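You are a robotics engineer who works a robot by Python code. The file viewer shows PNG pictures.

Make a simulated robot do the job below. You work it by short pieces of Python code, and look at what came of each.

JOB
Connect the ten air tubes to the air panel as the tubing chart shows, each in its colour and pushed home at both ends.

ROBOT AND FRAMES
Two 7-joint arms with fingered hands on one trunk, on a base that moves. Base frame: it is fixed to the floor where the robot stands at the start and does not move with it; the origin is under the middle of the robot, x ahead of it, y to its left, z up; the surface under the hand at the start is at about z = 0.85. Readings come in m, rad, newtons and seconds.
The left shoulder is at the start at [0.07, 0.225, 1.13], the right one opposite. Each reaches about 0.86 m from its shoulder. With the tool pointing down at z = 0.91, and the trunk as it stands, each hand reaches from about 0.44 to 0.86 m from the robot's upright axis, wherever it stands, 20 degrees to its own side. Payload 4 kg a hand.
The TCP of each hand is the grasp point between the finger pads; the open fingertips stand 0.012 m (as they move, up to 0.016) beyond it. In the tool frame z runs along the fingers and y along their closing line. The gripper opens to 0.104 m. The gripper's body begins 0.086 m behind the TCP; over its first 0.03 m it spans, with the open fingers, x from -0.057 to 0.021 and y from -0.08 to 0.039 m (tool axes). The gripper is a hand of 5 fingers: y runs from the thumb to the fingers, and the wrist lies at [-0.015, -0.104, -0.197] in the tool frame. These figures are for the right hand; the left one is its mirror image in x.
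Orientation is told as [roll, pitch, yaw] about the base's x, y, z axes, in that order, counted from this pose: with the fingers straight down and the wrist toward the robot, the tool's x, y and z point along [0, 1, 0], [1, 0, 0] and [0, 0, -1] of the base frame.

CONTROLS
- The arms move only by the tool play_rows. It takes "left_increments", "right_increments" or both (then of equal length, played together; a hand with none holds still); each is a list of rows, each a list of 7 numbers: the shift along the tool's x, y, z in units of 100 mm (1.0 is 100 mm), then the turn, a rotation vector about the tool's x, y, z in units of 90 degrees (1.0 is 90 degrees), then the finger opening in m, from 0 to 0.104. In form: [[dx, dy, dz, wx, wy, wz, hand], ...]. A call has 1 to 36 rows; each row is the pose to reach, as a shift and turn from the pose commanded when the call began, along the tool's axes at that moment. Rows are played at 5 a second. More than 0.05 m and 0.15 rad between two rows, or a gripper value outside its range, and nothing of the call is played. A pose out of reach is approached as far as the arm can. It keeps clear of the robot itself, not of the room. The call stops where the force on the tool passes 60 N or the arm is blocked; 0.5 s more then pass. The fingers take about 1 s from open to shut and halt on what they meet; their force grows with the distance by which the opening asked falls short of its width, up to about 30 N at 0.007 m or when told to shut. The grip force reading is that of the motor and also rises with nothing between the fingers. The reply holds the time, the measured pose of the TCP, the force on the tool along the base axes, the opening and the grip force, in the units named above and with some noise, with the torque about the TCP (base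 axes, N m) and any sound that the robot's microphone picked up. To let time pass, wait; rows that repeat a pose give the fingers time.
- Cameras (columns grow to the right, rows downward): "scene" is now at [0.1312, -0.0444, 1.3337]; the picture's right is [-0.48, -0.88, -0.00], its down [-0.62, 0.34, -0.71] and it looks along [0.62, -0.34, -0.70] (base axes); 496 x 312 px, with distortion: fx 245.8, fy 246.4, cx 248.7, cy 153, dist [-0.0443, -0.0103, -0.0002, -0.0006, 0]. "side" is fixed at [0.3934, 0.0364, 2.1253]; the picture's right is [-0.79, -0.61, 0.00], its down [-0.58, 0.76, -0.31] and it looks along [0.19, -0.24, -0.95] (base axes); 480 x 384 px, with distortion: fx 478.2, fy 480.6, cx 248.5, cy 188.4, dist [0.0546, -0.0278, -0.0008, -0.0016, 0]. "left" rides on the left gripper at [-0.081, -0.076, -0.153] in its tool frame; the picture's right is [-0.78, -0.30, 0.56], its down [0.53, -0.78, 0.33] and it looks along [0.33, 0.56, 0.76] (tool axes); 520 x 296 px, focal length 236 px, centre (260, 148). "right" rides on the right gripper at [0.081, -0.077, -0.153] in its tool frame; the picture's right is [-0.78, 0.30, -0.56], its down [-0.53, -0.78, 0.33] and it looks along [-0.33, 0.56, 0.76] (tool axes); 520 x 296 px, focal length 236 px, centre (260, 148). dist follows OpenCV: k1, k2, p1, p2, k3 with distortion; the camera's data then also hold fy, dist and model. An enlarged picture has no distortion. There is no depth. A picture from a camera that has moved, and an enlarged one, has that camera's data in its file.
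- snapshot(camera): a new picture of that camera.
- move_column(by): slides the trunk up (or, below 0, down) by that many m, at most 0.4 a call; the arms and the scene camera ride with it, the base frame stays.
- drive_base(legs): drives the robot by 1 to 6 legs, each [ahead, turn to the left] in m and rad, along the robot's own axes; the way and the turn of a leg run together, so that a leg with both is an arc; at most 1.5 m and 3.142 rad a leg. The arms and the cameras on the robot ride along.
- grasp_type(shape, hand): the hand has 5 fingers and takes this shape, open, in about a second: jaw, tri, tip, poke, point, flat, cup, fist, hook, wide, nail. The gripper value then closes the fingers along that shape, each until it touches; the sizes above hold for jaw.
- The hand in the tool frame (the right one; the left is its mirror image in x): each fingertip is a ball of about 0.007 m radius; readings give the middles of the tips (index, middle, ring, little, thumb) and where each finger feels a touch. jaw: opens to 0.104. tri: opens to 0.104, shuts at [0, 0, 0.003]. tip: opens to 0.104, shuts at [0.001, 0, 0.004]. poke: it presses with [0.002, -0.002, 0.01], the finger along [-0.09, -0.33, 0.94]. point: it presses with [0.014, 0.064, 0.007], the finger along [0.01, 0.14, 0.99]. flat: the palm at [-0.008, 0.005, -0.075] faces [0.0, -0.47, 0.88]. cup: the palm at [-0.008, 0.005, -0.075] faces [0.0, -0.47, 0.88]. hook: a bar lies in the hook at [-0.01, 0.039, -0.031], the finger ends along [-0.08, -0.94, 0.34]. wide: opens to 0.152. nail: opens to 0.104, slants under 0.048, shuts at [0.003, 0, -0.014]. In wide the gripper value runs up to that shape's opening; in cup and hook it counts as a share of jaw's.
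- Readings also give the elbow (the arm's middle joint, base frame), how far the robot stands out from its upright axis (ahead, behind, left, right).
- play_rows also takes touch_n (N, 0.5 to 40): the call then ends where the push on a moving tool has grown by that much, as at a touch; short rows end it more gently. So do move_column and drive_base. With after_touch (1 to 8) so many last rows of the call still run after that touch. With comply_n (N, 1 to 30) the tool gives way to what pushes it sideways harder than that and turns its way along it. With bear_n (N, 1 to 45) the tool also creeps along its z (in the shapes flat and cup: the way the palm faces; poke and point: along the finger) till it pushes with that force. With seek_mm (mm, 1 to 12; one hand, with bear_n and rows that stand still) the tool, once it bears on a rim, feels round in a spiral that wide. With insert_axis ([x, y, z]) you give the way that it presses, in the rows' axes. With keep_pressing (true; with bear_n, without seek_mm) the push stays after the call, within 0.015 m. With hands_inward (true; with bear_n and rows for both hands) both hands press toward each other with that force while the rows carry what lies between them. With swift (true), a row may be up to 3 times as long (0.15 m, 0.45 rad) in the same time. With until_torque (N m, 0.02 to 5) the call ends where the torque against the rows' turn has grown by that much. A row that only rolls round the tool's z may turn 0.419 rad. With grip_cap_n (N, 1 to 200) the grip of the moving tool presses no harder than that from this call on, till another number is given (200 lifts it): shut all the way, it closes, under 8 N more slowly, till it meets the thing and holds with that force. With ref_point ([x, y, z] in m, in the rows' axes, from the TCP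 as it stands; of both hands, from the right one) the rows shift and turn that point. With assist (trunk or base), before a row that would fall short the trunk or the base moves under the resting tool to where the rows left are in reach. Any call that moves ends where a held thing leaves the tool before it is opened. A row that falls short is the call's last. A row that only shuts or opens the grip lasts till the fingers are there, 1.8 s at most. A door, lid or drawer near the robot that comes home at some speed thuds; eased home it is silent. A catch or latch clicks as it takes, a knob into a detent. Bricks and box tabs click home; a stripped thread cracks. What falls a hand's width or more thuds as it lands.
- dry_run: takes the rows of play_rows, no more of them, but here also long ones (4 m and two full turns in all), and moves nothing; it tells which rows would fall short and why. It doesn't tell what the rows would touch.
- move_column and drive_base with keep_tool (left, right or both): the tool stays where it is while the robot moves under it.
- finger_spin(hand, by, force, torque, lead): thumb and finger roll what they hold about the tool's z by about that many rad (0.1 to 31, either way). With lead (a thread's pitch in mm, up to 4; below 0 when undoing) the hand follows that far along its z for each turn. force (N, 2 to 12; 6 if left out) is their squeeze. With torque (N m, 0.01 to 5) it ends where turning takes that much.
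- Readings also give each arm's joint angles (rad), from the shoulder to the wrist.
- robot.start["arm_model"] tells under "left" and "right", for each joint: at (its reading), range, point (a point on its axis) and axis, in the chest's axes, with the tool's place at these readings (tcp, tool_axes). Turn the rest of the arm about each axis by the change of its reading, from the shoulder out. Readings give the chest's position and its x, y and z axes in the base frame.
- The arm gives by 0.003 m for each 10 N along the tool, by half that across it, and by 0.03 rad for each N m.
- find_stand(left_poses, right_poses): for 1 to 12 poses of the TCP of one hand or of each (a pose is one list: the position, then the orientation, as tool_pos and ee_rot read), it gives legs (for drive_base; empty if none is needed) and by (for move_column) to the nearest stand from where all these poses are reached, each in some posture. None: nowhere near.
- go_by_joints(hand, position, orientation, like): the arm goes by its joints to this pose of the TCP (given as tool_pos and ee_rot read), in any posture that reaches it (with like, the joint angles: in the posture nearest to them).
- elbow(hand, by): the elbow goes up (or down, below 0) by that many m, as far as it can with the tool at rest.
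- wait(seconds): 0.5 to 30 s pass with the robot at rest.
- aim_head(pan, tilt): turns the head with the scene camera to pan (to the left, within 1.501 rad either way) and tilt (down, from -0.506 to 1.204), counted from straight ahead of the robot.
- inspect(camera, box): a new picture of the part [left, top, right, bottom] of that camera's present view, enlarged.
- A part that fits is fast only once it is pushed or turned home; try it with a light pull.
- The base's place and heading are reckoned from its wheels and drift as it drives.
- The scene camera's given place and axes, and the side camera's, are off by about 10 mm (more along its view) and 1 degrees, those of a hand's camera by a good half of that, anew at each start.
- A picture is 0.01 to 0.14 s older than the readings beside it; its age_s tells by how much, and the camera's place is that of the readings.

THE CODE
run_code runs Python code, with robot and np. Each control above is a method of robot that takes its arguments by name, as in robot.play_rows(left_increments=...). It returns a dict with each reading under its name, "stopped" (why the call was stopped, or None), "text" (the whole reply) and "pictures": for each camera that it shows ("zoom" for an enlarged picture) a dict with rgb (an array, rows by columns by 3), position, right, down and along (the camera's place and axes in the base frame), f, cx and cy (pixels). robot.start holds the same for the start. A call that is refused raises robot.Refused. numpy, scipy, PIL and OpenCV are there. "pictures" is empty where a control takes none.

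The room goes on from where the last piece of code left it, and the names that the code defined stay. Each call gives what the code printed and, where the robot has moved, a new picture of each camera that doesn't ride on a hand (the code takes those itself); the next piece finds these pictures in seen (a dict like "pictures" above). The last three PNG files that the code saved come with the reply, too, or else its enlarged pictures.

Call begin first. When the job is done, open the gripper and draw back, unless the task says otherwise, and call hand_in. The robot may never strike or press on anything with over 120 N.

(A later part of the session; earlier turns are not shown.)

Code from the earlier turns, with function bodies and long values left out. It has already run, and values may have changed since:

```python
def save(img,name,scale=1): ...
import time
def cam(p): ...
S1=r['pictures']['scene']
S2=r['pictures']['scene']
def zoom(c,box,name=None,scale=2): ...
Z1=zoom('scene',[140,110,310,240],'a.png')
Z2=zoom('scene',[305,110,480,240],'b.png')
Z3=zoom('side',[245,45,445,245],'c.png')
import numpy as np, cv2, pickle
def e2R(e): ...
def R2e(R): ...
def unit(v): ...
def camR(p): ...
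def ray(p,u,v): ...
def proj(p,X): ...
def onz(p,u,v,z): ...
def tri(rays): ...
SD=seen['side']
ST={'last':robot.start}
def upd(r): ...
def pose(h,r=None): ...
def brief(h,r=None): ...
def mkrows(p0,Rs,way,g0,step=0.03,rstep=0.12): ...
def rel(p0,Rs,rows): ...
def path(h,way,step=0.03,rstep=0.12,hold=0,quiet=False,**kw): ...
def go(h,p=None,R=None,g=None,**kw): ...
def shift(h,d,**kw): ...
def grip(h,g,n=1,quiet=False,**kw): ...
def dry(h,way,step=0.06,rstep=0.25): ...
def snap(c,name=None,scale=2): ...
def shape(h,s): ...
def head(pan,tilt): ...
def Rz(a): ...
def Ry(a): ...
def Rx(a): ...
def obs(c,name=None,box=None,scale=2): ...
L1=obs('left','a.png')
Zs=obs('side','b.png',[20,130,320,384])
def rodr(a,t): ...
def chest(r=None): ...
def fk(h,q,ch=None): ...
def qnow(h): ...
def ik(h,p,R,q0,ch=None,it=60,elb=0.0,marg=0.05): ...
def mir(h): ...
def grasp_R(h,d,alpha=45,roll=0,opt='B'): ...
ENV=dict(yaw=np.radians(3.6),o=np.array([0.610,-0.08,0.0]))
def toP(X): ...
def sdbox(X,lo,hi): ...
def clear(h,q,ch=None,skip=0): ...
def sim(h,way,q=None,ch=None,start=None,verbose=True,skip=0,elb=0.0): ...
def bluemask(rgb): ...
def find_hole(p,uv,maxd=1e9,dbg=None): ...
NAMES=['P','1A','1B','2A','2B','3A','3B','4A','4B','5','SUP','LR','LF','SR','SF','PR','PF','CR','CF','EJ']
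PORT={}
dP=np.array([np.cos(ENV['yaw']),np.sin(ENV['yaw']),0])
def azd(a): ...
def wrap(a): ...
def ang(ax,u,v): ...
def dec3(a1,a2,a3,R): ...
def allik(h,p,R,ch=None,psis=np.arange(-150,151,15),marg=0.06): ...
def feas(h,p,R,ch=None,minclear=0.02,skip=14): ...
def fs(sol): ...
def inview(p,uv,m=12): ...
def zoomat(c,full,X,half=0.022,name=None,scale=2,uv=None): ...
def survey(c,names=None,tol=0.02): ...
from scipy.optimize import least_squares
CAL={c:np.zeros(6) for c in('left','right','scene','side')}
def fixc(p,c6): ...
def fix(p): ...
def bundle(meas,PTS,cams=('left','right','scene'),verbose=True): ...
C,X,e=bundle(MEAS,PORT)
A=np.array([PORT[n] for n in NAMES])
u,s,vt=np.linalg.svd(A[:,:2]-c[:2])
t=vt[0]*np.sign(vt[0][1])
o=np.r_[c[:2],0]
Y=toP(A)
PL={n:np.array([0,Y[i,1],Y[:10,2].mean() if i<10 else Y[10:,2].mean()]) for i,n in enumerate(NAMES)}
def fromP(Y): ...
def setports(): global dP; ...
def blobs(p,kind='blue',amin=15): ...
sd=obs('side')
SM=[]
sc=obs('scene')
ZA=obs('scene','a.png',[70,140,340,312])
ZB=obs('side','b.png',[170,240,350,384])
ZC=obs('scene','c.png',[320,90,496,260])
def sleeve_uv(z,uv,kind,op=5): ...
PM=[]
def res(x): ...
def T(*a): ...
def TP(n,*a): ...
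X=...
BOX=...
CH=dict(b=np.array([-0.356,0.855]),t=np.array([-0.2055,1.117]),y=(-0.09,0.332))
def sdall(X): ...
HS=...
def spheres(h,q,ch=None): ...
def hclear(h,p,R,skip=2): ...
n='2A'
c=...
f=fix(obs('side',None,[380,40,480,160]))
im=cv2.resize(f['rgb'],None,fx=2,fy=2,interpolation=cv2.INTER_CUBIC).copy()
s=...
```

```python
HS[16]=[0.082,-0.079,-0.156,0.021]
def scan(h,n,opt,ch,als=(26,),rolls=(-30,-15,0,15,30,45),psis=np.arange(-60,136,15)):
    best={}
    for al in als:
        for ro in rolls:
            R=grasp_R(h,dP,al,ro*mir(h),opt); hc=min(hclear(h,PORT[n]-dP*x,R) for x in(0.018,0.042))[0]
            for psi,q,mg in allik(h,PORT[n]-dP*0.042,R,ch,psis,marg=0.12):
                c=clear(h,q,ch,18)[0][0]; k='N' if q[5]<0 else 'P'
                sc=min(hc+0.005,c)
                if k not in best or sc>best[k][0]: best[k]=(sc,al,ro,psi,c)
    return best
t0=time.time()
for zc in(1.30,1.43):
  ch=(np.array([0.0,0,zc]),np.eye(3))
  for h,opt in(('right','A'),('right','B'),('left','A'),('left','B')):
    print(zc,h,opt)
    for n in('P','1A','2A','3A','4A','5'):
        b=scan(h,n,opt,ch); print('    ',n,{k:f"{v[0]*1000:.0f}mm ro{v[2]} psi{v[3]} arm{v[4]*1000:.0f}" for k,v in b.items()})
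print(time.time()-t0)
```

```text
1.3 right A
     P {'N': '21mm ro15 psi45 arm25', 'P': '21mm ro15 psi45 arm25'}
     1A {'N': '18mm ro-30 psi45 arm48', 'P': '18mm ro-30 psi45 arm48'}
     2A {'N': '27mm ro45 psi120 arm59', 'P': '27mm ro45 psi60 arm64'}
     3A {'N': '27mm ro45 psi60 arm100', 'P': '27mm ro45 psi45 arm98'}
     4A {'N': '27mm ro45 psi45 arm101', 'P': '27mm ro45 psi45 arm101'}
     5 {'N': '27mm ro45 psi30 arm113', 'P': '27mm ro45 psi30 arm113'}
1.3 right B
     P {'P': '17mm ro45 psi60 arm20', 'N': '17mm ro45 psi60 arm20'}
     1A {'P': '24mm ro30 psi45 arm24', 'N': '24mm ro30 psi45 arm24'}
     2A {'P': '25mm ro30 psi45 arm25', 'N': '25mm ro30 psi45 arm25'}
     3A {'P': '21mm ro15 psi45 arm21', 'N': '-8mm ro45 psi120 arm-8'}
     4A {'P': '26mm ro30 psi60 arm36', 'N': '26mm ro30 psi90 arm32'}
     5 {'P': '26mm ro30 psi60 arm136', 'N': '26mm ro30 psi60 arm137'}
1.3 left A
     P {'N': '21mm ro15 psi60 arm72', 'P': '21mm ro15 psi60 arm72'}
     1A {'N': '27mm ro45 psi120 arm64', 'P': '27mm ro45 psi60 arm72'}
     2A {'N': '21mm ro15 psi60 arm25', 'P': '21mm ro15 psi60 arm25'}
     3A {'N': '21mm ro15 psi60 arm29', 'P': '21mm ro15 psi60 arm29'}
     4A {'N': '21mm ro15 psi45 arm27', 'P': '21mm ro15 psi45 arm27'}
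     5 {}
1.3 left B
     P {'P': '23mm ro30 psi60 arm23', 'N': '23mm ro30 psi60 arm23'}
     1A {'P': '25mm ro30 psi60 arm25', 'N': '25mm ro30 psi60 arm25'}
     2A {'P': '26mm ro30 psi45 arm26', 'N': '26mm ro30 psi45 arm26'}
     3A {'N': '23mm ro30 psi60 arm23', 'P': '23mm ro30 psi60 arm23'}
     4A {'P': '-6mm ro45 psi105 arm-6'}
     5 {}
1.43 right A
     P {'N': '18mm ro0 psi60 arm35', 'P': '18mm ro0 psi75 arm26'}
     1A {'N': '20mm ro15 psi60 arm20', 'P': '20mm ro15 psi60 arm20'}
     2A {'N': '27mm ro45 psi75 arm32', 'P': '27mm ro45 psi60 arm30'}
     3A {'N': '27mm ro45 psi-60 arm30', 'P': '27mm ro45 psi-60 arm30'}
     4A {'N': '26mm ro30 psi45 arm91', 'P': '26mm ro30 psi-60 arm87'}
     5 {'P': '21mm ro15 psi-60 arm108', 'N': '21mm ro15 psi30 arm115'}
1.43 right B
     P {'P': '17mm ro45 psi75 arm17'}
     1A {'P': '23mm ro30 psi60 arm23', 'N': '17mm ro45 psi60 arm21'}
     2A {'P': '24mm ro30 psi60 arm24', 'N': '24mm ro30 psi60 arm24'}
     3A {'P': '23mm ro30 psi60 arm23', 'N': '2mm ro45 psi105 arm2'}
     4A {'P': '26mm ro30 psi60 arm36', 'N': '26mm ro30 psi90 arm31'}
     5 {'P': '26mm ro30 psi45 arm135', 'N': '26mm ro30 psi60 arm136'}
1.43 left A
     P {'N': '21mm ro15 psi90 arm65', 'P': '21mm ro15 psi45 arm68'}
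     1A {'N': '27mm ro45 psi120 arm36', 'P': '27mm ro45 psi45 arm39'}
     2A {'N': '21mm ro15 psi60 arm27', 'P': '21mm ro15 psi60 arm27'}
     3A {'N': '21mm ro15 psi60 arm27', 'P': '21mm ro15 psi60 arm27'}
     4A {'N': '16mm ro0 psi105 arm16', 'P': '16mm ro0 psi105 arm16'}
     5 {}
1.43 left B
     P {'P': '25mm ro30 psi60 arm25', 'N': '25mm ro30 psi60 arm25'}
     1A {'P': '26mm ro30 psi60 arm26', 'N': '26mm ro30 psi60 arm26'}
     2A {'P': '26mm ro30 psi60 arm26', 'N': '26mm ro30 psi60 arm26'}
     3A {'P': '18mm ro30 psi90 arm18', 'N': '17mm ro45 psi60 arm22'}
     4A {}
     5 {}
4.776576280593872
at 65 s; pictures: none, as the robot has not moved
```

```python
lib8=r'''
def toB(x,y,z): return fromP([x,y,z])
def azP(a): return azd(a+np.degrees(ENV['yaw']))
def azd(a): return np.array([np.cos(np.radians(a)),np.sin(np.radians(a)),0])
def draw(p,items,scale=2):
    im=cv2.resize(np.ascontiguousarray(p['rgb']),None,fx=scale,fy=scale,interpolation=cv2.INTER_CUBIC).copy()
    for X,col in items:
        uv=(np.atleast_2d(proj(p,X))+0.5)*scale-0.5
        if len(uv)==1: cv2.drawMarker(im,tuple(int(round(x)) for x in uv[0]),col,cv2.MARKER_CROSS,9,1)
        else: cv2.polylines(im,[np.round(uv*16).astype(np.int32)],False,col,1,cv2.LINE_AA,4)
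    return im
PROF=[(0.029,0.0),(0.029,0.0015),(0.027,0.003),(0.014,0.003),(0.014,0.006),(-0.009,0.006),(-0.014,0.004),(-0.014,0.003),(-0.019,0.0024)]
def plug_items(p,c,d,col=(255,0,0)):
    n=unit(np.cross(d,c-p['position'])); 
    return [(np.array([c+d*s+n*r for s,r in PROF][::-1]+[c+d*s-n*r for s,r in PROF]),col)]
def rectify(p,c,z,half=0.04,res=0.0002):
    g=np.arange(-half,half,res); A,B=np.meshgrid(g,g)
    X=np.c_[c[0]-B.ravel(),c[1]-A.ravel(),np.full(A.size,z)]; uv=proj(p,X).astype(np.float32)
    return cv2.remap(np.ascontiguousarray(p['rgb']),uv[:,0].reshape(A.shape),uv[:,1].reshape(A.shape),cv2.INTER_LINEAR,borderValue=(170,180,170)),X.reshape(*A.shape,3)
def locate(c,X0,kind,hint,z=0.856,full=None):
    full=full or fix(obs(c)); p=fix(zoomat(c,full,X0,0.04)); im,G=rectify(p,X0,z)
    m=blobs({'rgb':im},kind); m=cv2.morphologyEx(m,cv2.MORPH_CLOSE,cv2.getStructuringElement(cv2.MORPH_ELLIPSE,(9,9)))
    m=cv2.morphologyEx(m,cv2.MORPH_OPEN,cv2.getStructuringElement(cv2.MORPH_ELLIPSE,(41,41)))
    k,lab,st,ce=cv2.connectedComponentsWithStats(m)
    if k<2: print(c,'no sleeve'); return None,None,p
    i=min(range(1,k),key=lambda i:np.linalg.norm(ce[i]-200)); P=G[lab==i]; cc=P.mean(0)
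    w,v=np.linalg.eigh(np.cov((P-cc)[:,:2].T)); d=np.r_[v[:,1],0]; d*=np.sign(d@hint); cc=cc-d*0.0007
    print(c,'sleeve',cc,'az %.1f'%np.degrees(np.arctan2(d[1],d[0])),'size mm',(np.sqrt(12*w)*1000).round(1),'panel',toP(cc)[0])
    return cc,d,p
def tile(ims,cols=2,h=420):
    ims=[cv2.resize(i,(int(i.shape[1]*h/i.shape[0]),h),interpolation=cv2.INTER_AREA) if i.shape[0]!=h else i for i in ims]
    rows=[np.hstack(ims[i:i+cols]) for i in range(0,len(ims),cols)]; W=max(r.shape[1] for r in rows)
    return np.vstack([np.pad(r,((0,0),(0,W-r.shape[1]),(0,0))) for r in rows])
TIPZ=0.003
def pick_pose(h,c,d,opt,al=26,back=0.002,z=0.857):
    R=grasp_R(h,d,al,0,opt); g=np.r_[(c-d*back)[:2],z]; return g-R[:,2]*TIPZ,R
UP=np.array([0,0,1.])
'''
open('lib8.py','w').write(lib8); exec(lib8)
c0,d0,p0=locate('side',np.array([0.486,-0.298,0.856]),'blue',[0,-1,0])
c1,d1,p1=locate('scene',np.array([0.486,-0.298,0.856]),'blue',[0,-1,0])
save(tile([draw(p0,plug_items(p0,c0,d0)),draw(p1,plug_items(p1,c0,d0))],2,600),'a.png')
pp,RR=pick_pose('right',c0,d0,'A')
print(qnow('right'))
W=[([0.52,-0.42,1.10],RR),(pp+UP*0.06,RR),(pp,RR)]
o=sim('right',W,skip=2); print(clear('right',o[-1][2],skip=2)[:4])
print(fs(feas('right',pp,RR)))
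```

```text
side sleeve [ 0.4865 -0.2961  0.856 ] az -85.8 size mm [11.3 27.9] panel [-0.1307 -0.2088  0.856 ]
scene sleeve [ 0.4874 -0.2973  0.856 ] az -84.3 size mm [12.8 28.6] panel [-0.1299 -0.21    0.856 ]
[-0.297  1.525  0.991  1.801  1.56  -1.625  0.19 ]
  err 0.0000 (0.092, 'uports', 2) [-0.8   1.92  0.62  2.06  0.87 -1.07  0.81] elbow [ 0.17 -0.53  1.37]
  err 0.0966 (0.001, 'chart', 16) [-1.1   2.52  0.39  2.08  0.46 -1.1   1.88] elbow [ 0.32 -0.41  1.41]
  err 0.1918 (0.03, 'uports', 2) [-1.1   2.52  0.36  2.02  0.35 -1.12  2.02] elbow [ 0.32 -0.41  1.41]
[(0.03, 'uports', 2), (0.042, 'chart', 16), (0.042, 'upper', 2), (0.082, 'plate', 2)]
at 65 s; pictures: a.png
```

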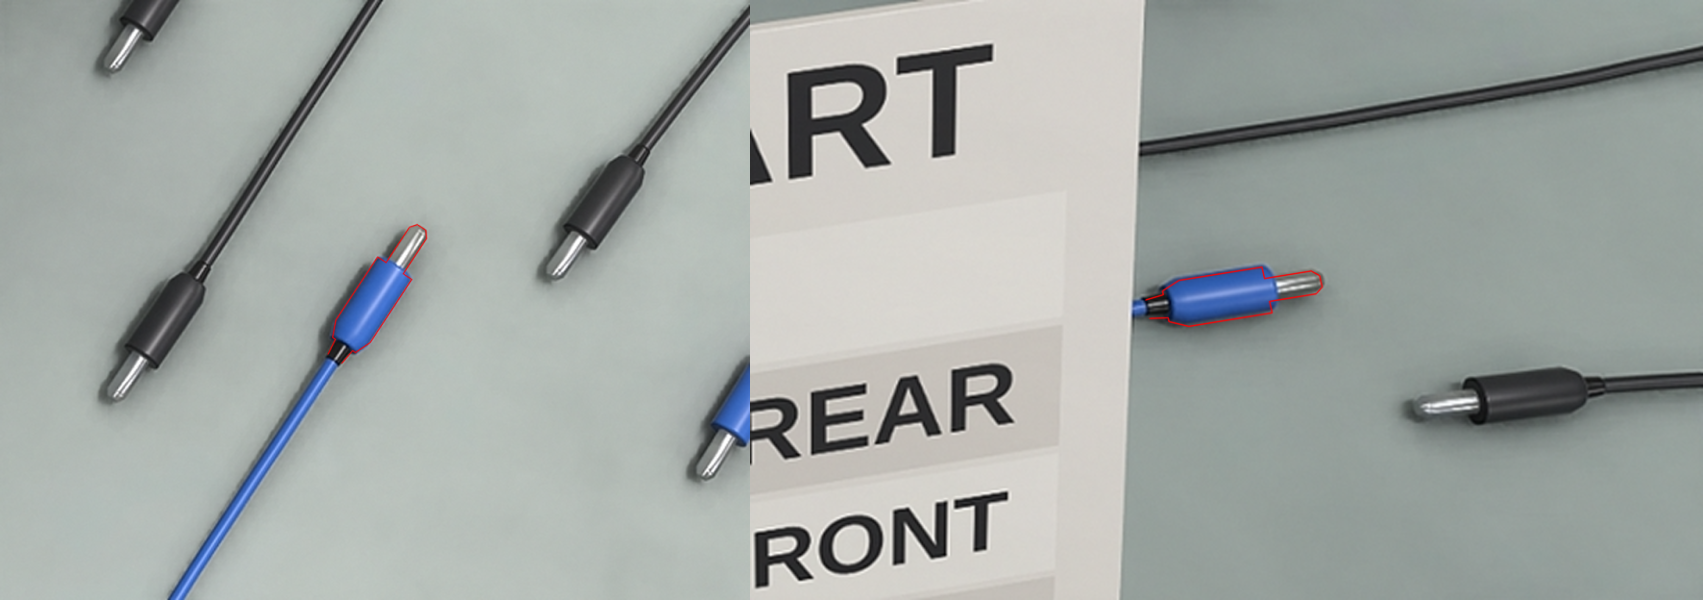

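```python
def lst(h,p,R,ch=None,psis=(45,60,75,90,105,120)):
    for psi,q,mg in allik(h,p,R,ch,psis): 
        if q[0]>0.3: print('    ',psi,q.round(2),'mg %.2f'%mg,clear(h,q,ch,14)[0])
for nm,(p,R) in dict(pickA0=pick_pose('right',c0,d0,'A',0),pickA=pick_pose('right',toB(-0.12,-0.35,.856),azP(-90),'A'),pickB=pick_pose('right',toB(-0.2,-0.26,.856),azP(90),'B'),
     insA=(PORT['2B']-dP*0.04,grasp_R('right',dP,26,30,'A')),insB=(PORT['2B']-dP*0.04,grasp_R('right',dP,26,30,'B')),upA=(PORT['LF']-dP*0.04,grasp_R('right',dP,26,0,'A'))).items():
    print(nm); lst('right',p,R,psis=(45,60,90,120))
```

```text
pickA0
     60 [ 1.47  1.03 -2.28  1.89  0.26 -0.66  1.66] mg 0.28 (0.034, 'chart', 16)
     90 [ 0.6   1.11 -1.19  1.89  0.43 -0.81  1.04] mg 0.62 (0.034, 'chart', 16)
     90 [ 0.6   1.11 -1.19  1.89 -2.71  0.81 -2.1 ] mg 0.15 (0.034, 'chart', 16)
pickA
     60 [ 1.38  1.11 -2.19  1.76  0.23 -0.87  1.3 ] mg 0.38 (0.093, 'table', 16)
     90 [ 0.47  1.12 -1.01  1.76  0.22 -0.96  0.79] mg 0.76 (0.093, 'table', 16)
pickB
     60 [ 0.78  1.41 -1.59  1.76  2.26 -0.09 -0.43] mg 0.60 (0.105, 'table', 14)
     60 [ 0.78  1.41 -1.59  1.76 -0.88  0.09  2.71] mg 0.29 (0.105, 'table', 14)
insA
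     45 [ 1.56  0.51 -2.49  1.46  1.1   0.66 -0.03] mg 0.08 (0.063, 'chart', 16)
     60 [ 1.42  0.63 -2.21  1.46  0.74  0.52  0.16] mg 0.35 (0.063, 'chart', 16)
     90 [ 1.01  0.73 -1.54  1.46  2.8  -0.44 -2.2 ] mg 0.06 (0.063, 'chart', 16)
     90 [ 1.01  0.73 -1.54  1.46 -0.34  0.44  0.94] mg 1.02 (0.063, 'chart', 16)
     120 [ 0.6   0.61 -0.89  1.46  1.99 -0.69 -1.71] mg 0.87 (0.063, 'chart', 16)
     120 [ 0.6   0.61 -0.89  1.46 -1.15  0.69  1.43] mg 1.02 (0.063, 'chart', 16)
insB
     45 [ 1.79  0.14 -2.43  1.68  1.26 -0.87 -2.81] mg 0.13 (0.026, 'chart', 18)
     45 [ 1.79  0.14 -2.43  1.68 -1.88  0.87  0.33] mg 0.13 (0.026, 'chart', 18)
     60 [ 1.65  0.27 -2.22  1.68  1.14 -1.05 -2.9 ] mg 0.10 (0.024, 'chart', 18)
     60 [ 1.65  0.27 -2.22  1.68 -2.    1.05  0.24] mg 0.34 (0.024, 'chart', 18)
     90 [ 1.29  0.42 -1.73  1.68 -2.27  1.39  0.01] mg 0.60 (0.006, 'chart', 21)
     120 [ 0.88  0.38 -1.2   1.68  0.55 -1.65  2.85] mg 0.15 (-0.041, 'chart', 22)
     120 [ 0.88  0.38 -1.2   1.68 -2.59  1.65 -0.29] mg 0.27 (-0.041, 'chart', 22)
upA
     45 [ 2.01  0.14 -2.32  1.66  1.76 -0.15 -0.35] mg 0.24 (0.033, 'chart', 16)
     45 [ 2.01  0.14 -2.32  1.66 -1.38  0.15  2.79] mg 0.21 (0.033, 'chart', 16)
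     60 [ 1.86  0.26 -2.11  1.66  1.53 -0.35 -0.29] mg 0.46 (0.033, 'chart', 16)
     60 [ 1.86  0.26 -2.11  1.66 -1.61  0.35  2.86] mg 0.15 (0.033, 'chart', 16)
     90 [ 1.48  0.37 -1.62  1.66  1.29 -0.74 -0.41] mg 0.77 (0.033, 'chart', 16)
     90 [ 1.48  0.37 -1.62  1.66 -1.85  0.74  2.74] mg 0.27 (0.033, 'chart', 16)
     120 [ 1.1   0.29 -1.13  1.66  1.06 -1.11 -0.6 ] mg 0.69 (0.03, 'chart', 25)
     120 [ 1.1   0.29 -1.13  1.66 -2.08  1.11  2.55] mg 0.46 (0.03, 'chart', 25)
at 65 s; pictures: none, as the robot has not moved
```

```python
def gj(h,p,R,q):
    r=upd(robot.go_by_joints(hand=h,position=[float(x) for x in p],orientation=[float(x) for x in R2e(R)],like=[float(x) for x in q])); brief(h,r); print('   q',qnow(h)); return r
def jsim(h,q1,q0=None,ch=None):
    q0=qnow(h) if q0 is None else q0
    return min(clear(h,q0+(q1-q0)*t,ch)[0] for t in np.linspace(0,1,20)), np.array([fk(h,q0+(q1-q0)*t,ch)[0] for t in np.linspace(0,1,7)])
pp,RR=pick_pose('right',c0,d0,'A',5)
p1=np.array([0.50,-0.50,1.22]); sol=[s for s in allik('right',p1,RR,psis=[90]) if s[1][0]>0.3]; print([s[1].round(2) for s in sol])
q1=sol[0][1]; print(jsim('right',q1))
W=[(pp+[0,-0.08,0.10],RR),(pp+UP*0.04,RR),(pp,RR)]
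o=sim('right',W,q=q1,skip=2)
```

```text
[]
Traceback (most recent call last):
  File "code23", line 9, in <module>
    q1=sol[0][1]; print(jsim('right',q1))
       ~~~^^^
IndexError: list index out of range
at 65 s; pictures: none, as the robot has not moved
```

```python
for p1 in ([0.50,-0.50,1.22],[0.52,-0.38,1.22],[0.52,-0.38,1.10]):
    print(p1)
    for s in allik('right',p1,RR,psis=np.arange(30,150,15)): print('  ',s[0],s[1].round(2),round(s[2],2),clear('right',s[1])[0])
```

```text
[0.5, -0.5, 1.22]
   45 [-0.07  2.32 -0.27  1.73  2.35 -0.54 -0.2 ] 0.24 (0.18, 'plate', 0)
   60 [-0.    2.13 -0.15  1.73  2.03 -0.71  0.  ] 0.43 (0.18, 'plate', 0)
   75 [ 0.03  1.94 -0.    1.73  1.8  -0.9   0.1 ] 0.62 (0.18, 'plate', 0)
   90 [-0.06  1.75  0.26  1.73  1.62 -1.11  0.13] 0.78 (0.18, 'plate', 0)
   105 [ 1.48  1.5  -1.11  1.73  1.45 -1.31  0.12] 0.7 (0.18, 'plate', 0)
   120 [ 0.7   1.34 -0.16  1.73  1.3  -1.51  0.08] 0.49 (0.18, 'plate', 0)
   135 [ 0.67  1.14  0.05  1.73  1.13 -1.7   0.01] 0.3 (0.18, 'plate', 0)
[0.52, -0.38, 1.22]
   45 [-0.19  2.39  0.02  1.92  1.94 -0.55  0.43] 0.18 (0.148, 'plate', 0)
   45 [-0.19  2.39  0.02  1.92 -1.21  0.55 -2.71] 0.18 (0.148, 'plate', 0)
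   60 [-0.22  2.18  0.21  1.92  1.72 -0.77  0.53] 0.38 (0.148, 'plate', 0)
   60 [-0.22  2.18  0.21  1.92 -1.42  0.77 -2.62] 0.38 (0.148, 'plate', 0)
   75 [-0.37  1.99  0.49  1.92  1.57 -0.99  0.55] 0.58 (0.148, 'plate', 0)
   75 [-0.37  1.99  0.49  1.92 -1.57  0.99 -2.59] 0.41 (0.148, 'plate', 0)
   90 [ 2.33  1.31 -2.07  1.92  1.43 -1.21  0.53] 0.5 (0.148, 'plate', 0)
   90 [ 2.33  1.31 -2.07  1.92 -1.71  1.21 -2.61] 0.39 (0.148, 'plate', 0)
   90 [-0.82  1.83  1.07  1.92  1.43 -1.21  0.53] 0.34 (0.148, 'plate', 0)
   90 [-0.82  1.83  1.07  1.92 -1.71  1.21 -2.61] 0.34 (0.148, 'plate', 0)
   105 [ 1.5   1.31 -1.11  1.92  1.3  -1.42  0.48] 0.58 (0.149, 'plate', 0)
   105 [ 1.5   1.31 -1.11  1.92 -1.84  1.42 -2.66] 0.34 (0.148, 'plate', 0)
   120 [ 1.04  1.16 -0.51  1.92  1.17 -1.63  0.41] 0.38 (0.149, 'plate', 0)
   120 [ 1.04  1.16 -0.51  1.92 -1.98  1.63 -2.73] 0.27 (0.148, 'plate', 0)
   135 [ 0.89  0.97 -0.22  1.92  1.01 -1.83  0.31] 0.18 (0.148, 'plate', 0)
   135 [ 0.89  0.97 -0.22  1.92 -2.13  1.83 -2.83] 0.17 (0.148, 'plate', 0)
[0.52, -0.38, 1.1]
   30 [-0.47  2.48 -0.1   1.99  1.18 -0.21  1.21] 0.09 (0.088, 'uports', 0)
   30 [-0.47  2.48 -0.1   1.99 -1.96  0.21 -1.93] 0.09 (0.088, 'uports', 0)
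   45 [-0.46  2.27  0.05  1.99  1.28 -0.43  0.97] 0.3 (0.088, 'uports', 0)
   45 [-0.46  2.27  0.05  1.99 -1.87  0.43 -2.17] 0.3 (0.088, 'uports', 0)
   60 [-0.52  2.06  0.25  1.99  1.26 -0.64  0.84] 0.51 (0.088, 'uports', 0)
   60 [-0.52  2.06  0.25  1.99 -1.88  0.64 -2.31] 0.51 (0.088, 'uports', 0)
   75 [-0.75  1.86  0.62  1.99  1.21 -0.86  0.73] 0.4 (0.088, 'uports', 0)
   75 [-0.75  1.86  0.62  1.99 -1.94  0.86 -2.42] 0.4 (0.088, 'uports', 0)
   90 [ 1.55  1.39 -1.56  1.99  1.13 -1.07  0.62] 0.52 (0.088, 'uports', 0)
   90 [ 1.55  1.39 -1.56  1.99 -2.01  1.07 -2.52] 0.48 (0.088, 'uports', 0)
   105 [ 0.74  1.28 -0.61  1.99  1.05 -1.27  0.51] 0.52 (0.088, 'uports', 0)
   105 [ 0.74  1.28 -0.61  1.99 -2.09  1.27 -2.64] 0.37 (0.088, 'uports', 0)
   120 [ 0.5   1.08 -0.24  1.99  0.94 -1.46  0.38] 0.52 (0.088, 'uports', 0)
   120 [ 0.5   1.08 -0.24  1.99 -2.2   1.46 -2.76] 0.24 (0.088, 'uports', 0)
   135 [ 0.45  0.87 -0.04  1.99  0.81 -1.63  0.24] 0.38 (0.088, 'uports', 0)
   135 [ 0.45  0.87 -0.04  1.99 -2.33  1.63 -2.91] 0.1 (0.088, 'uports', 0)
at 65 s; pictures: none, as the robot has not moved
```

```python
p1=np.array([0.50,-0.40,1.24]); sol=[s for s in allik('right',p1,RR,psis=[105]) if s[1][0]>0.3 and s[1][5]<0]; q1=sol[0][1]; print(q1)
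c,tr=jsim('right',q1); print(c,tr)
if c[0]>0.05: gj('right',p1,RR,q1)
W=[(pp+[0,-0.09,0.12],RR),(pp+UP*0.04,RR),(pp,RR)]
o=sim('right',W,skip=2); dry('right',W)
```

```text
[ 1.6552  1.385  -1.2157  1.932   1.3826 -1.4305  0.4335]
(0.177, 'plate', 0) [[ 0.4208 -0.5005  1.2985]
 [ 0.4324 -0.4915  1.2801]
 [ 0.4469 -0.4761  1.2642]
 [ 0.4629 -0.4557  1.2521]
 [ 0.4781 -0.4336  1.2445]
 [ 0.4909 -0.4136  1.2407]
 [ 0.5    -0.4     1.24  ]]
t=69.9 right p=[ 0.4984 -0.3992  1.2397] e=[-0.088  0.003  0.074] F=[ 0.2  0.7 -0.1] gap=0.0205 gf=0.0 stop=None
   q [ 1.466  1.377 -1.019  1.941  1.354 -1.456  0.428]
  err 0.0000 (0.091, 'chart', 16) [ 0.99  1.42 -1.37  2.02  0.79 -0.82  0.81] elbow [ 0.13 -0.55  1.27]
  err 0.0000 (0.013, 'chart', 16) [ 0.86  1.15 -1.42  1.99  0.43 -0.93  1.12] elbow [ 0.19 -0.52  1.21]
  err 0.0000 (0.021, 'chart', 16) [ 0.8   1.09 -1.44  1.9   0.34 -0.87  1.17] elbow [ 0.19 -0.51  1.19]
every row is in reach
right fingertips at the last pose, as now bent (base frame): [[0.505, -0.293, 0.856], [0.485, -0.299, 0.908], [0.483, -0.315, 0.917], [0.483, -0.325, 0.925], [0.471, -0.296, 0.857]]
at 70 s; pictures: scene, side
```

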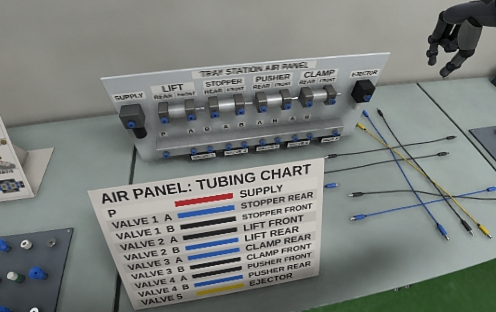

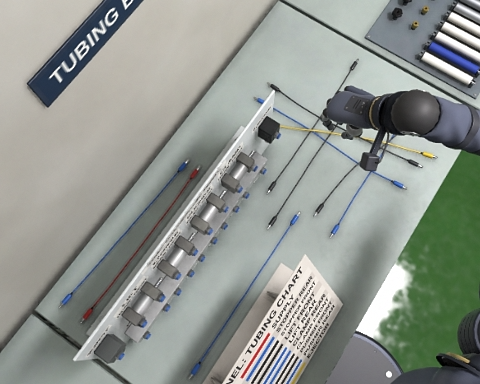

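```python
cB=(c0*2+c1)/3
pp,RR=pick_pose('right',cB,d0,'A',0)
W=[(pp+[0,-0.09,0.12],RR,0.026),(pp+[0,-0.04,0.035],RR),(pp+UP*0.02,RR)]
o=sim('right',W,skip=2)
path('right',W,hold=2,step=0.025); print(pp, clear('right',qnow('right'),skip=2)[:2],ST['last']['right_fingertips'])
f=fix(obs('right')); z=fix(zoomat('right',f,cB,0.05)); s=fix(zoomat('scene',fix(obs('scene')),cB+UP*0.01,0.05))
def tips(h,r=None):
    r=r or ST['last']; p,R=pose(h,r); t=np.array(r[h+'_fingertips']); return p+t[[0,4]]@R.T
def tip_items(p,h):
    o=[]
    for t in tips(h):
        v=unit(t-p['position']); a=unit(np.cross(v,UP+0.01)); b=np.cross(v,a); th=np.linspace(0,2*np.pi,25)[:,None]
        o.append((t+0.007*(np.cos(th)*a+np.sin(th)*b),(0,255,0)))
    return o
save(tile([draw(z,plug_items(z,cB,d0)+tip_items(z,'right')),draw(s,plug_items(s,cB,d0)+tip_items(s,'right'))],2,560),'a.png')
```

```text
err 0.0000 (0.096, 'uports', 2) [ 0.99  1.44 -1.37  1.98  0.91 -0.73  0.75] elbow [ 0.12 -0.55  1.28]
  err 0.0000 (0.058, 'chart', 16) [ 0.85  1.25 -1.42  1.91  0.55 -0.71  1.04] elbow [ 0.16 -0.53  1.23]
  err 0.0000 (0.027, 'chart', 16) [ 0.81  1.15 -1.42  1.93  0.44 -0.79  1.14] elbow [ 0.18 -0.52  1.2 ]
t=74.0 right p=[ 0.489  -0.2947  0.8808] e=[ 0.004 -0.002  0.068] F=[ 0.1  0.1 -0.3] gap=0.0262 gf=0.0 stop=None
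   right joints allow a turn about the tool's z of: [2.269, -0.524]
[ 0.4866 -0.2945  0.86  ] [(0.028, 'chart', 16), (0.057, 'table', 6)] [[0.0004, 0.02, 0.0036], [-0.0092, -0.0045, -0.0476], [-0.0248, -0.0064, -0.0547], [-0.0359, -0.008, -0.0619], [-0.0011, -0.0209, 0.0028]]
at 74 s; pictures: scene, side, a.png
```

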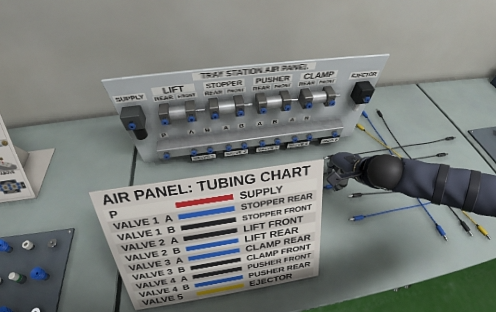

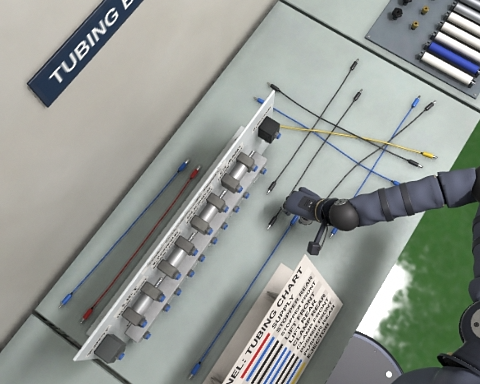

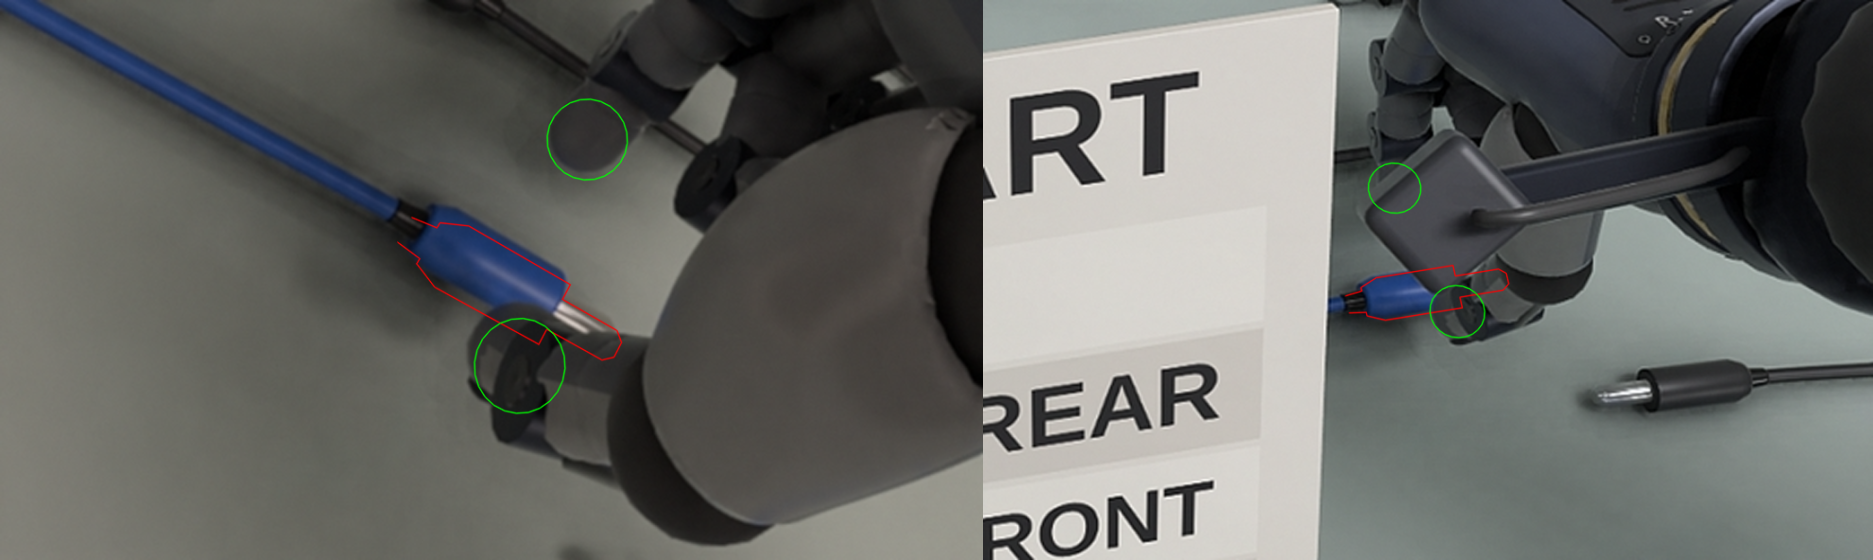

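```python
go('right',pp+UP*0.02-RR[:,0]*0.022,RR,hold=2)
c2,d2,p2=locate('right',cB,'blue',d0)
pp,RR=pick_pose('right',c2,d2,'A',0)
go('right',pp+UP*0.012,RR,hold=2)
def settle(h,p,R=None,tol=0.0004,n=3):
    for i in range(n):
        if np.linalg.norm(pose(h)[0]-p)<tol: break
        r=go(h,p,R,hold=1,quiet=True)
        if r['stopped']: break
settle('right',pp+UP*0.012,RR); brief('right')
r=go('right',pp-UP*0.005,RR,step=0.001,touch_n=2.0)
print(tips('right'),r['text'])
f=fix(obs('right')); z=fix(zoomat('right',f,cB,0.04))
save(tile([draw(p2,plug_items(p2,c2,d2)),draw(z,plug_items(z,c2,d2)+tip_items(z,'right'))],2,500),'a.png')
```

```text
t=74.8 right p=[ 0.4902 -0.3177  0.88  ] e=[-0.003  0.001  0.077] F=[0.  0.5 0.4] gap=0.0262 gf=0.1 stop=None
   right joints allow a turn about the tool's z of: [2.443, -0.349]
right sleeve [ 0.4895 -0.2942  0.856 ] az -85.4 size mm [12.1 28.5] panel [-0.1275 -0.2071  0.856 ]
t=75.7 right p=[ 0.4884 -0.2905  0.8713] e=[-0.001  0.001  0.077] F=[ 0.7 -0.6 -0.2] gap=0.0262 gf=0.0 stop=None
   right joints allow a turn about the tool's z of: [2.269, -0.524]
t=77.6 right p=[ 0.4893 -0.2927  0.8702] e=[ 0.003 -0.002  0.08 ] F=[ 0.8  0.6 -0.4] gap=0.0262 gf=0.1 stop=None
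   right joints allow a turn about the tool's z of: [2.269, -0.524]
t=80.7 right p=[ 0.4898 -0.2922  0.8617] e=[0.003 0.    0.08 ] F=[-0.1  0.  -0.1] gap=0.0272 gf=0.1 stop=stopped in row 13 (right hand): the force on the tool changed by as much as was asked; the commanded pose now lies on the row's line, as far along as the tool got
   right joints allow a turn about the tool's z of: [2.443, -0.524]
   stopped in row 13 (right hand): the force on the tool changed by as much as was asked; the commanded pose now lies on the row's line, as far along as the tool got
[[ 0.5097 -0.2902  0.8581]
 [ 0.4687 -0.2937  0.8587]] time: 80.7
left_tool_pos: [0.4481, 0.4469, 1.3801]
left_ee_rot: [0.001, -0.1, -0.2]
left_ft_force: [-0.2, 0.3, -0.4]
left_ft_torque: [-0.01, -0.02, -0.01]
left_finger_gap: 0.0218
left_grasp_force: 0.0
left_shape: tip
left_fingertips: [[-0.0004, 0.0158, 0.0025], [0.0093, -0.0028, -0.0465], [0.0248, -0.0071, -0.0555], [0.0366, -0.0089, -0.0622], [-0.0003, -0.0186, 0.0026]]
left_joint angles: [2.009, 1.436, -1.192, 1.712, -1.468, 1.623, -3.014]
left_elbow: [0.125, 0.5495, 1.3428]
right_tool_pos: [0.4898, -0.2922, 0.8617]
right_ee_rot: [0.003, 0.0, 0.08]
right_ft_force: [-0.1, 0.0, -0.1]
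right_ft_torque: [0.03, 0.02, 0.0]
right_finger_gap: 0.0272
right_grasp_force: 0.1
right_shape: tip
right_fingertips: [[0.0004, 0.02, 0.0036], [-0.0092, -0.0045, -0.0476], [-0.0248, -0.0064, -0.0547], [-0.0359, -0.008, -0.0619], [0.0002, -0.0212, 0.003]]
right_joint angles: [0.756, 1.11, -1.386, 1.868, 0.41, -0.764, 1.136]
right_elbow: [0.186, -0.5112, 1.1907]
right joints allow a turn about the tool's z of: [2.443, -0.524]
trunk travel left (down, up): [-0.804, 0.136]
robot x, y, heading: [-0.0007, -0.0024, -0.001]
stands out: [0.535, 0.27, 0.611, 0.583]
chest position: [-0.0003, -0.0001, 1.3092]
chest axes: [[1.0, 0.0, 0.0], [0.0, 1.0, -0.0001], [0.0, 0.0001, 1.0]]
head pan, tilt: [-0.099, 0.901]
stopped in row 13 (right hand): the force on the tool changed by as much as was asked; the commanded pose now lies on the row's line, as far along as the tool got
at 81 s; pictures: scene, side, a.png
```

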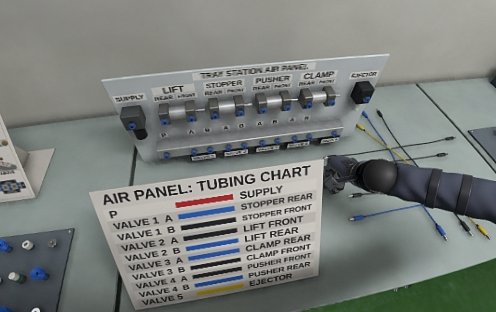

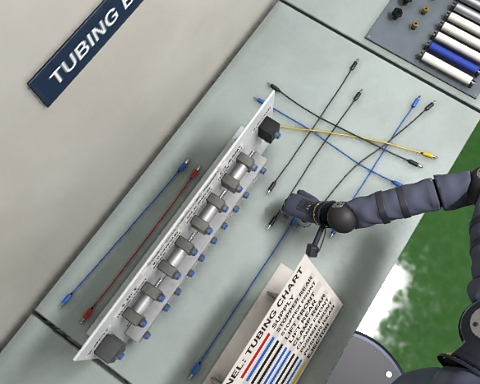

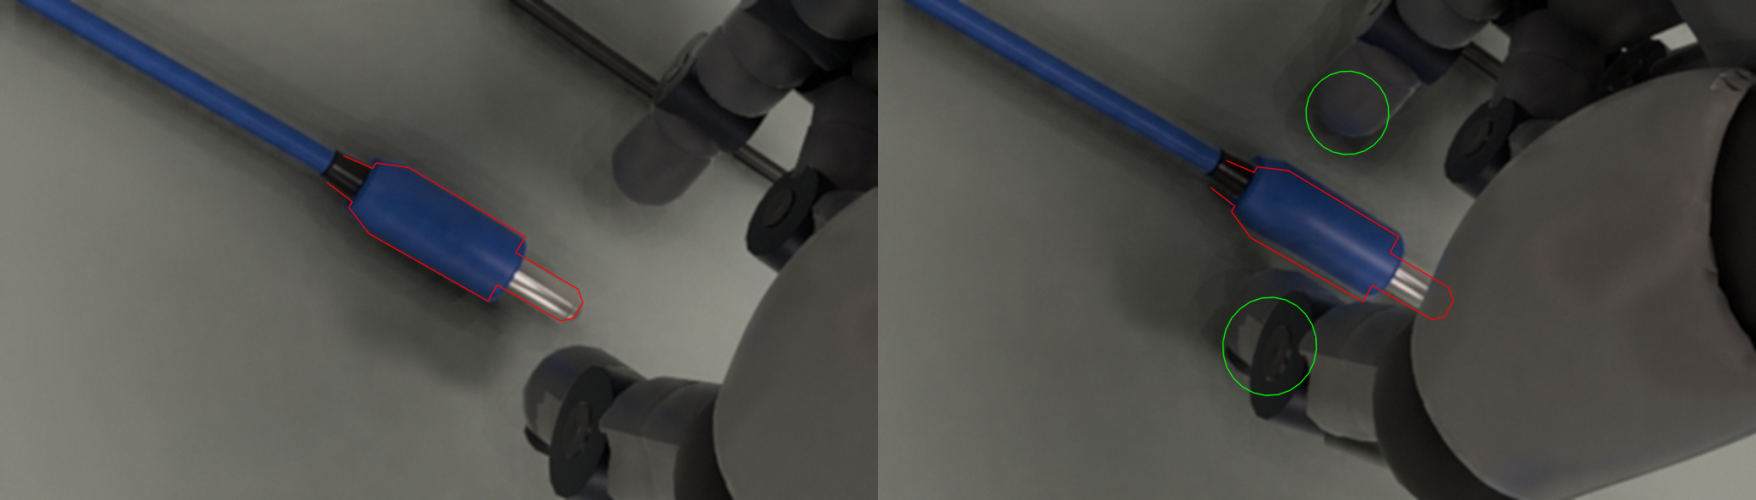

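```python
r=grip('right',0.0,n=1,grip_cap_n=10); print(r['right_fingertips'],tips('right'))
f=fix(obs('right')); z1=fix(zoomat('right',f,pose('right')[0],0.04)); i1=draw(z1,tip_items(z1,'right'))
r=shift('right',[0,-0.01,0.03],step=0.008,hold=2); print(r['right_fingertips'])
f=fix(obs('right')); z2=fix(zoomat('right',f,pose('right')[0],0.04)); i2=draw(z2,tip_items(z2,'right'))
save(tile([i1,i2],2,500),'a.png')
```

```text
t=81.4 right p=[ 0.4899 -0.2921  0.8619] e=[0.003 0.    0.08 ] F=[ 0.4 -0.4  0.9] gap=0.0152 gf=0.1 stop=None
   right_touch: [-, -, -, -, [0.0035, -0.0159, 0.0114]]
   right joints allow a turn about the tool's z of: [2.443, -0.524]
[[0.0006, 0.0142, 0.0041], [-0.0092, -0.0045, -0.0476], [-0.0248, -0.0064, -0.0547], [-0.0359, -0.008, -0.0619], [0.0004, -0.0147, 0.003]] [[ 0.504  -0.2904  0.8578]
 [ 0.4752 -0.2929  0.8589]]
t=83.2 right p=[ 0.49   -0.3025  0.8923] e=[0.003 0.    0.08 ] F=[ 0.2 -0.4 -0.4] gap=0.0001 gf=9.7 stop=None
   right joints allow a turn about the tool's z of: [2.269, -0.349]
[[0.001, 0.0053, 0.0046], [-0.0086, -0.0042, -0.052], [-0.025, -0.0069, -0.0592], [-0.0357, -0.0081, -0.065], [-0.0011, -0.0042, 0.0034]]
at 83 s; pictures: scene, side, a.png
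```

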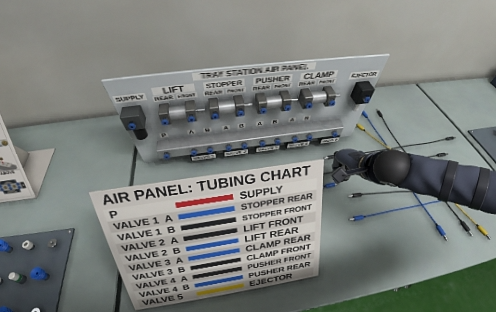

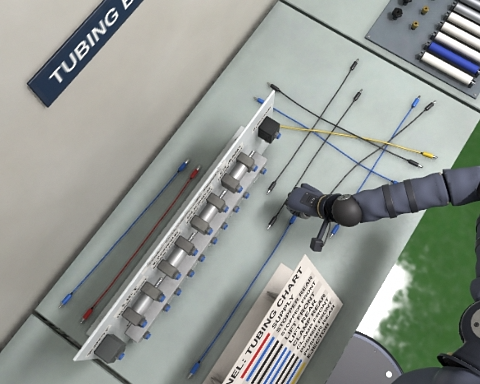

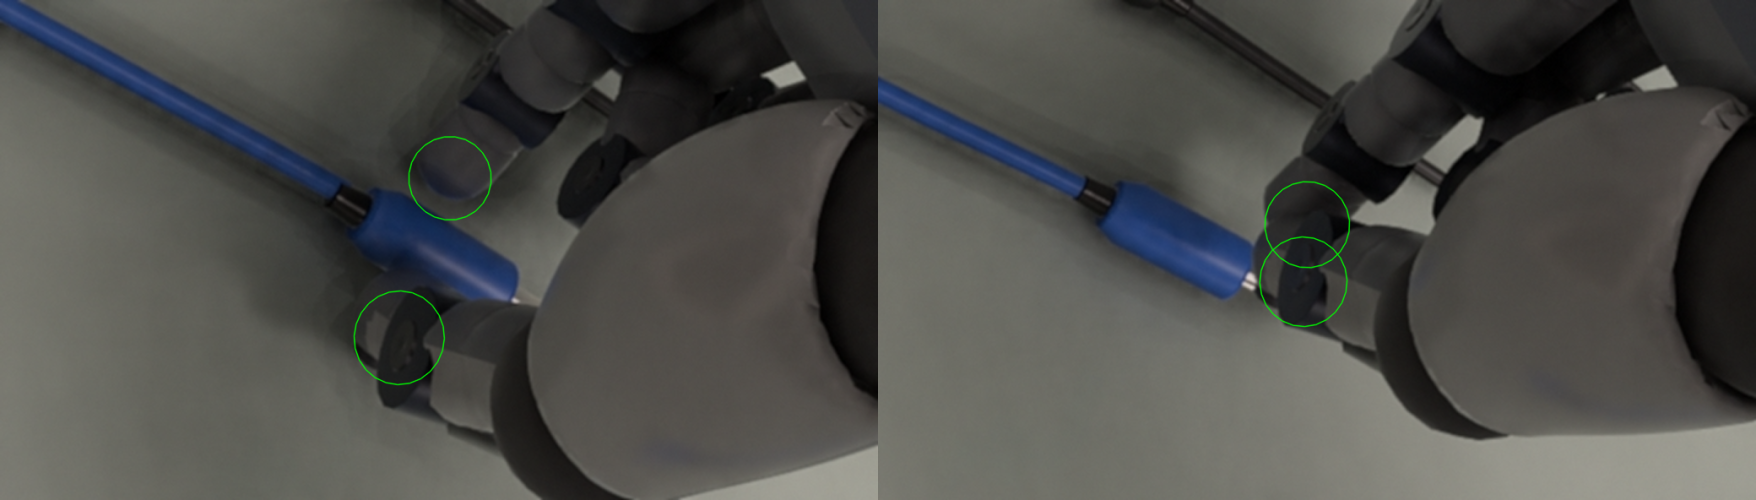

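```python
grip('right',0.026,n=3,quiet=True)
go('right',pp+UP*0.008,RR,hold=2)
r=go('right',pp-UP*0.005,RR,step=0.001,touch_n=2.0)
for i in range(3):
    r=grip('right',0.0,n=4,grip_cap_n=10); print(r['right_fingertips'][0],r['right_fingertips'][4])
f=fix(obs('right')); z1=fix(zoomat('right',f,pose('right')[0],0.04)); i1=draw(z1,tip_items(z1,'right'))
save(i1,'a.png')
```

```text
t=85.4 right p=[ 0.4877 -0.2934  0.8676] e=[-0.006 -0.001  0.079] F=[ 0.   0.7 -0.9] gap=0.0256 gf=0.0 stop=None
   right joints allow a turn about the tool's z of: [2.269, -0.524]
t=87.6 right p=[ 0.4898 -0.2907  0.8624] e=[-0.006  0.001  0.079] F=[ 0.5 -1.1  0. ] gap=0.0257 gf=0.0 stop=stopped in row 9 (right hand): the force on the tool changed by as much as was asked; the commanded pose now lies on the row's line, as far along as the tool got
   right_touch: [-, -, -, -, [0.003, -0.0239, 0.0122]]
   right joints allow a turn about the tool's z of: [2.443, -0.524]
   stopped in row 9 (right hand): the force on the tool changed by as much as was asked; the commanded pose now lies on the row's line, as far along as the tool got
t=89.5 right p=[ 0.4899 -0.2907  0.8623] e=[-0.006  0.001  0.079] F=[-0.1  0.4 -0.3] gap=0.0093 gf=10.2 stop=None
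   right_touch: [[0.0011, 0.0077, 0.0044], -, -, -, [0.0005, -0.0036, 0.0037]]
   right joints allow a turn about the tool's z of: [2.443, -0.524]
[0.0007, 0.0114, 0.0043] [0.0005, -0.009, 0.0035]
t=90.4 right p=[ 0.4899 -0.2907  0.8625] e=[-0.006  0.001  0.079] F=[ 0.4 -0.8  1. ] gap=0.0086 gf=10.1 stop=None
   right_touch: [[0.0007, 0.0069, 0.0046], -, -, -, [0.0006, -0.004, 0.0051]]
   right joints allow a turn about the tool's z of: [2.443, -0.524]
[0.0007, 0.0114, 0.0043] [0.0005, -0.009, 0.0035]
t=91.3 right p=[ 0.4899 -0.2907  0.8624] e=[-0.006  0.001  0.079] F=[-1.   0.3  1.2] gap=0.0087 gf=9.9 stop=None
   right_touch: [[0.0014, 0.007, 0.0047], -, -, -, [0.0001, -0.0038, 0.0051]]
   right joints allow a turn about the tool's z of: [2.443, -0.524]
[0.0007, 0.0114, 0.0043] [0.0005, -0.009, 0.0035]
at 91 s; pictures: scene, side, a.png
```

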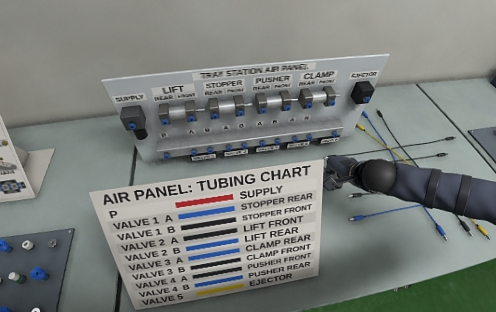

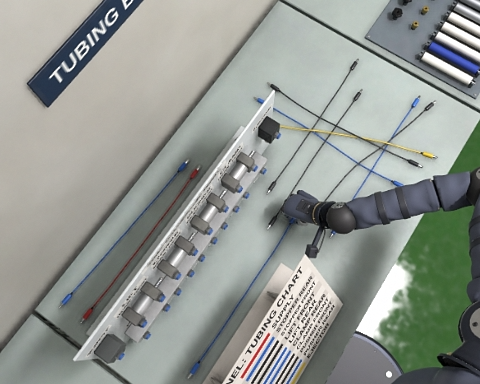

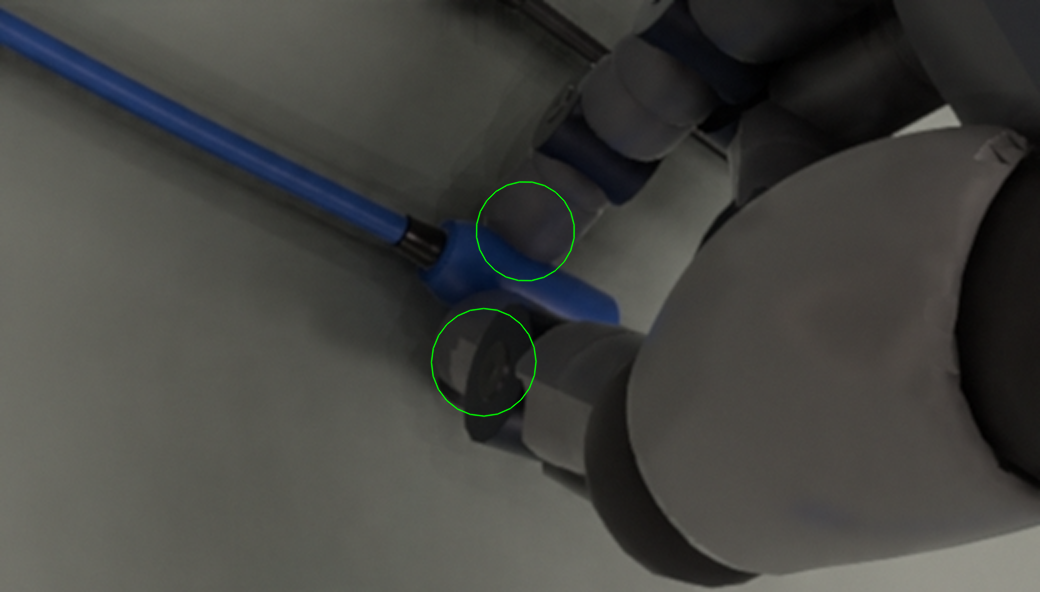

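```python
def hv(h,half=0.04):
    f=fix(obs(h)); return fix(zoomat(h,f,pose(h)[0],half))
shift('right',[0,-0.01,0.024],step=0.008,hold=1); i1=draw(hv('right'),[])
r=grip('right',0.0,n=4,grip_cap_n=25)
shift('right',[0.005,-0.09,0.04],step=0.015,hold=1)
shift('right',[0.0,-0.03,0.12],step=0.02,hold=3); i2=draw(hv('right'),[])
save(tile([i1,i2],2,500),'a.png')
obs('scene','b.png',[250,90,450,250]); 
```

```text
t=92.7 right p=[ 0.4896 -0.301   0.886 ] e=[ 0.004 -0.002  0.077] F=[-0.4  0.4 -0.2] gap=0.0087 gf=10.1 stop=None
   right_touch: [[0.0004, 0.0081, 0.0054], -, -, -, [0.0, -0.0032, 0.005]]
   right joints allow a turn about the tool's z of: [2.269, -0.349]
t=93.7 right p=[ 0.4895 -0.301   0.8859] e=[ 0.004 -0.001  0.077] F=[ 0.7  0.1 -0.4] gap=0.0 gf=1.7 stop=stopped in row 3 (right hand): the held thing left the tool; the commanded pose is now the measured one
   right joints allow a turn about the tool's z of: [2.269, -0.349]
   stopped in row 3 (right hand): the held thing left the tool; the commanded pose is now the measured one
t=95.7 right p=[ 0.4944 -0.3906  0.9271] e=[ 0.004 -0.002  0.078] F=[ 0.3 -0.7 -0.8] gap=0.0 gf=24.9 stop=None
   right joints allow a turn about the tool's z of: [2.618, -0.175]
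t=97.8 right p=[ 0.4955 -0.4222  1.0474] e=[ 0.004 -0.002  0.077] F=[ 0.6  1.  -0.7] gap=0.0 gf=25.0 stop=None
   right joints allow a turn about the tool's z of: [2.618, -3.142]
at 98 s; pictures: scene, side, a.png, b.png
```

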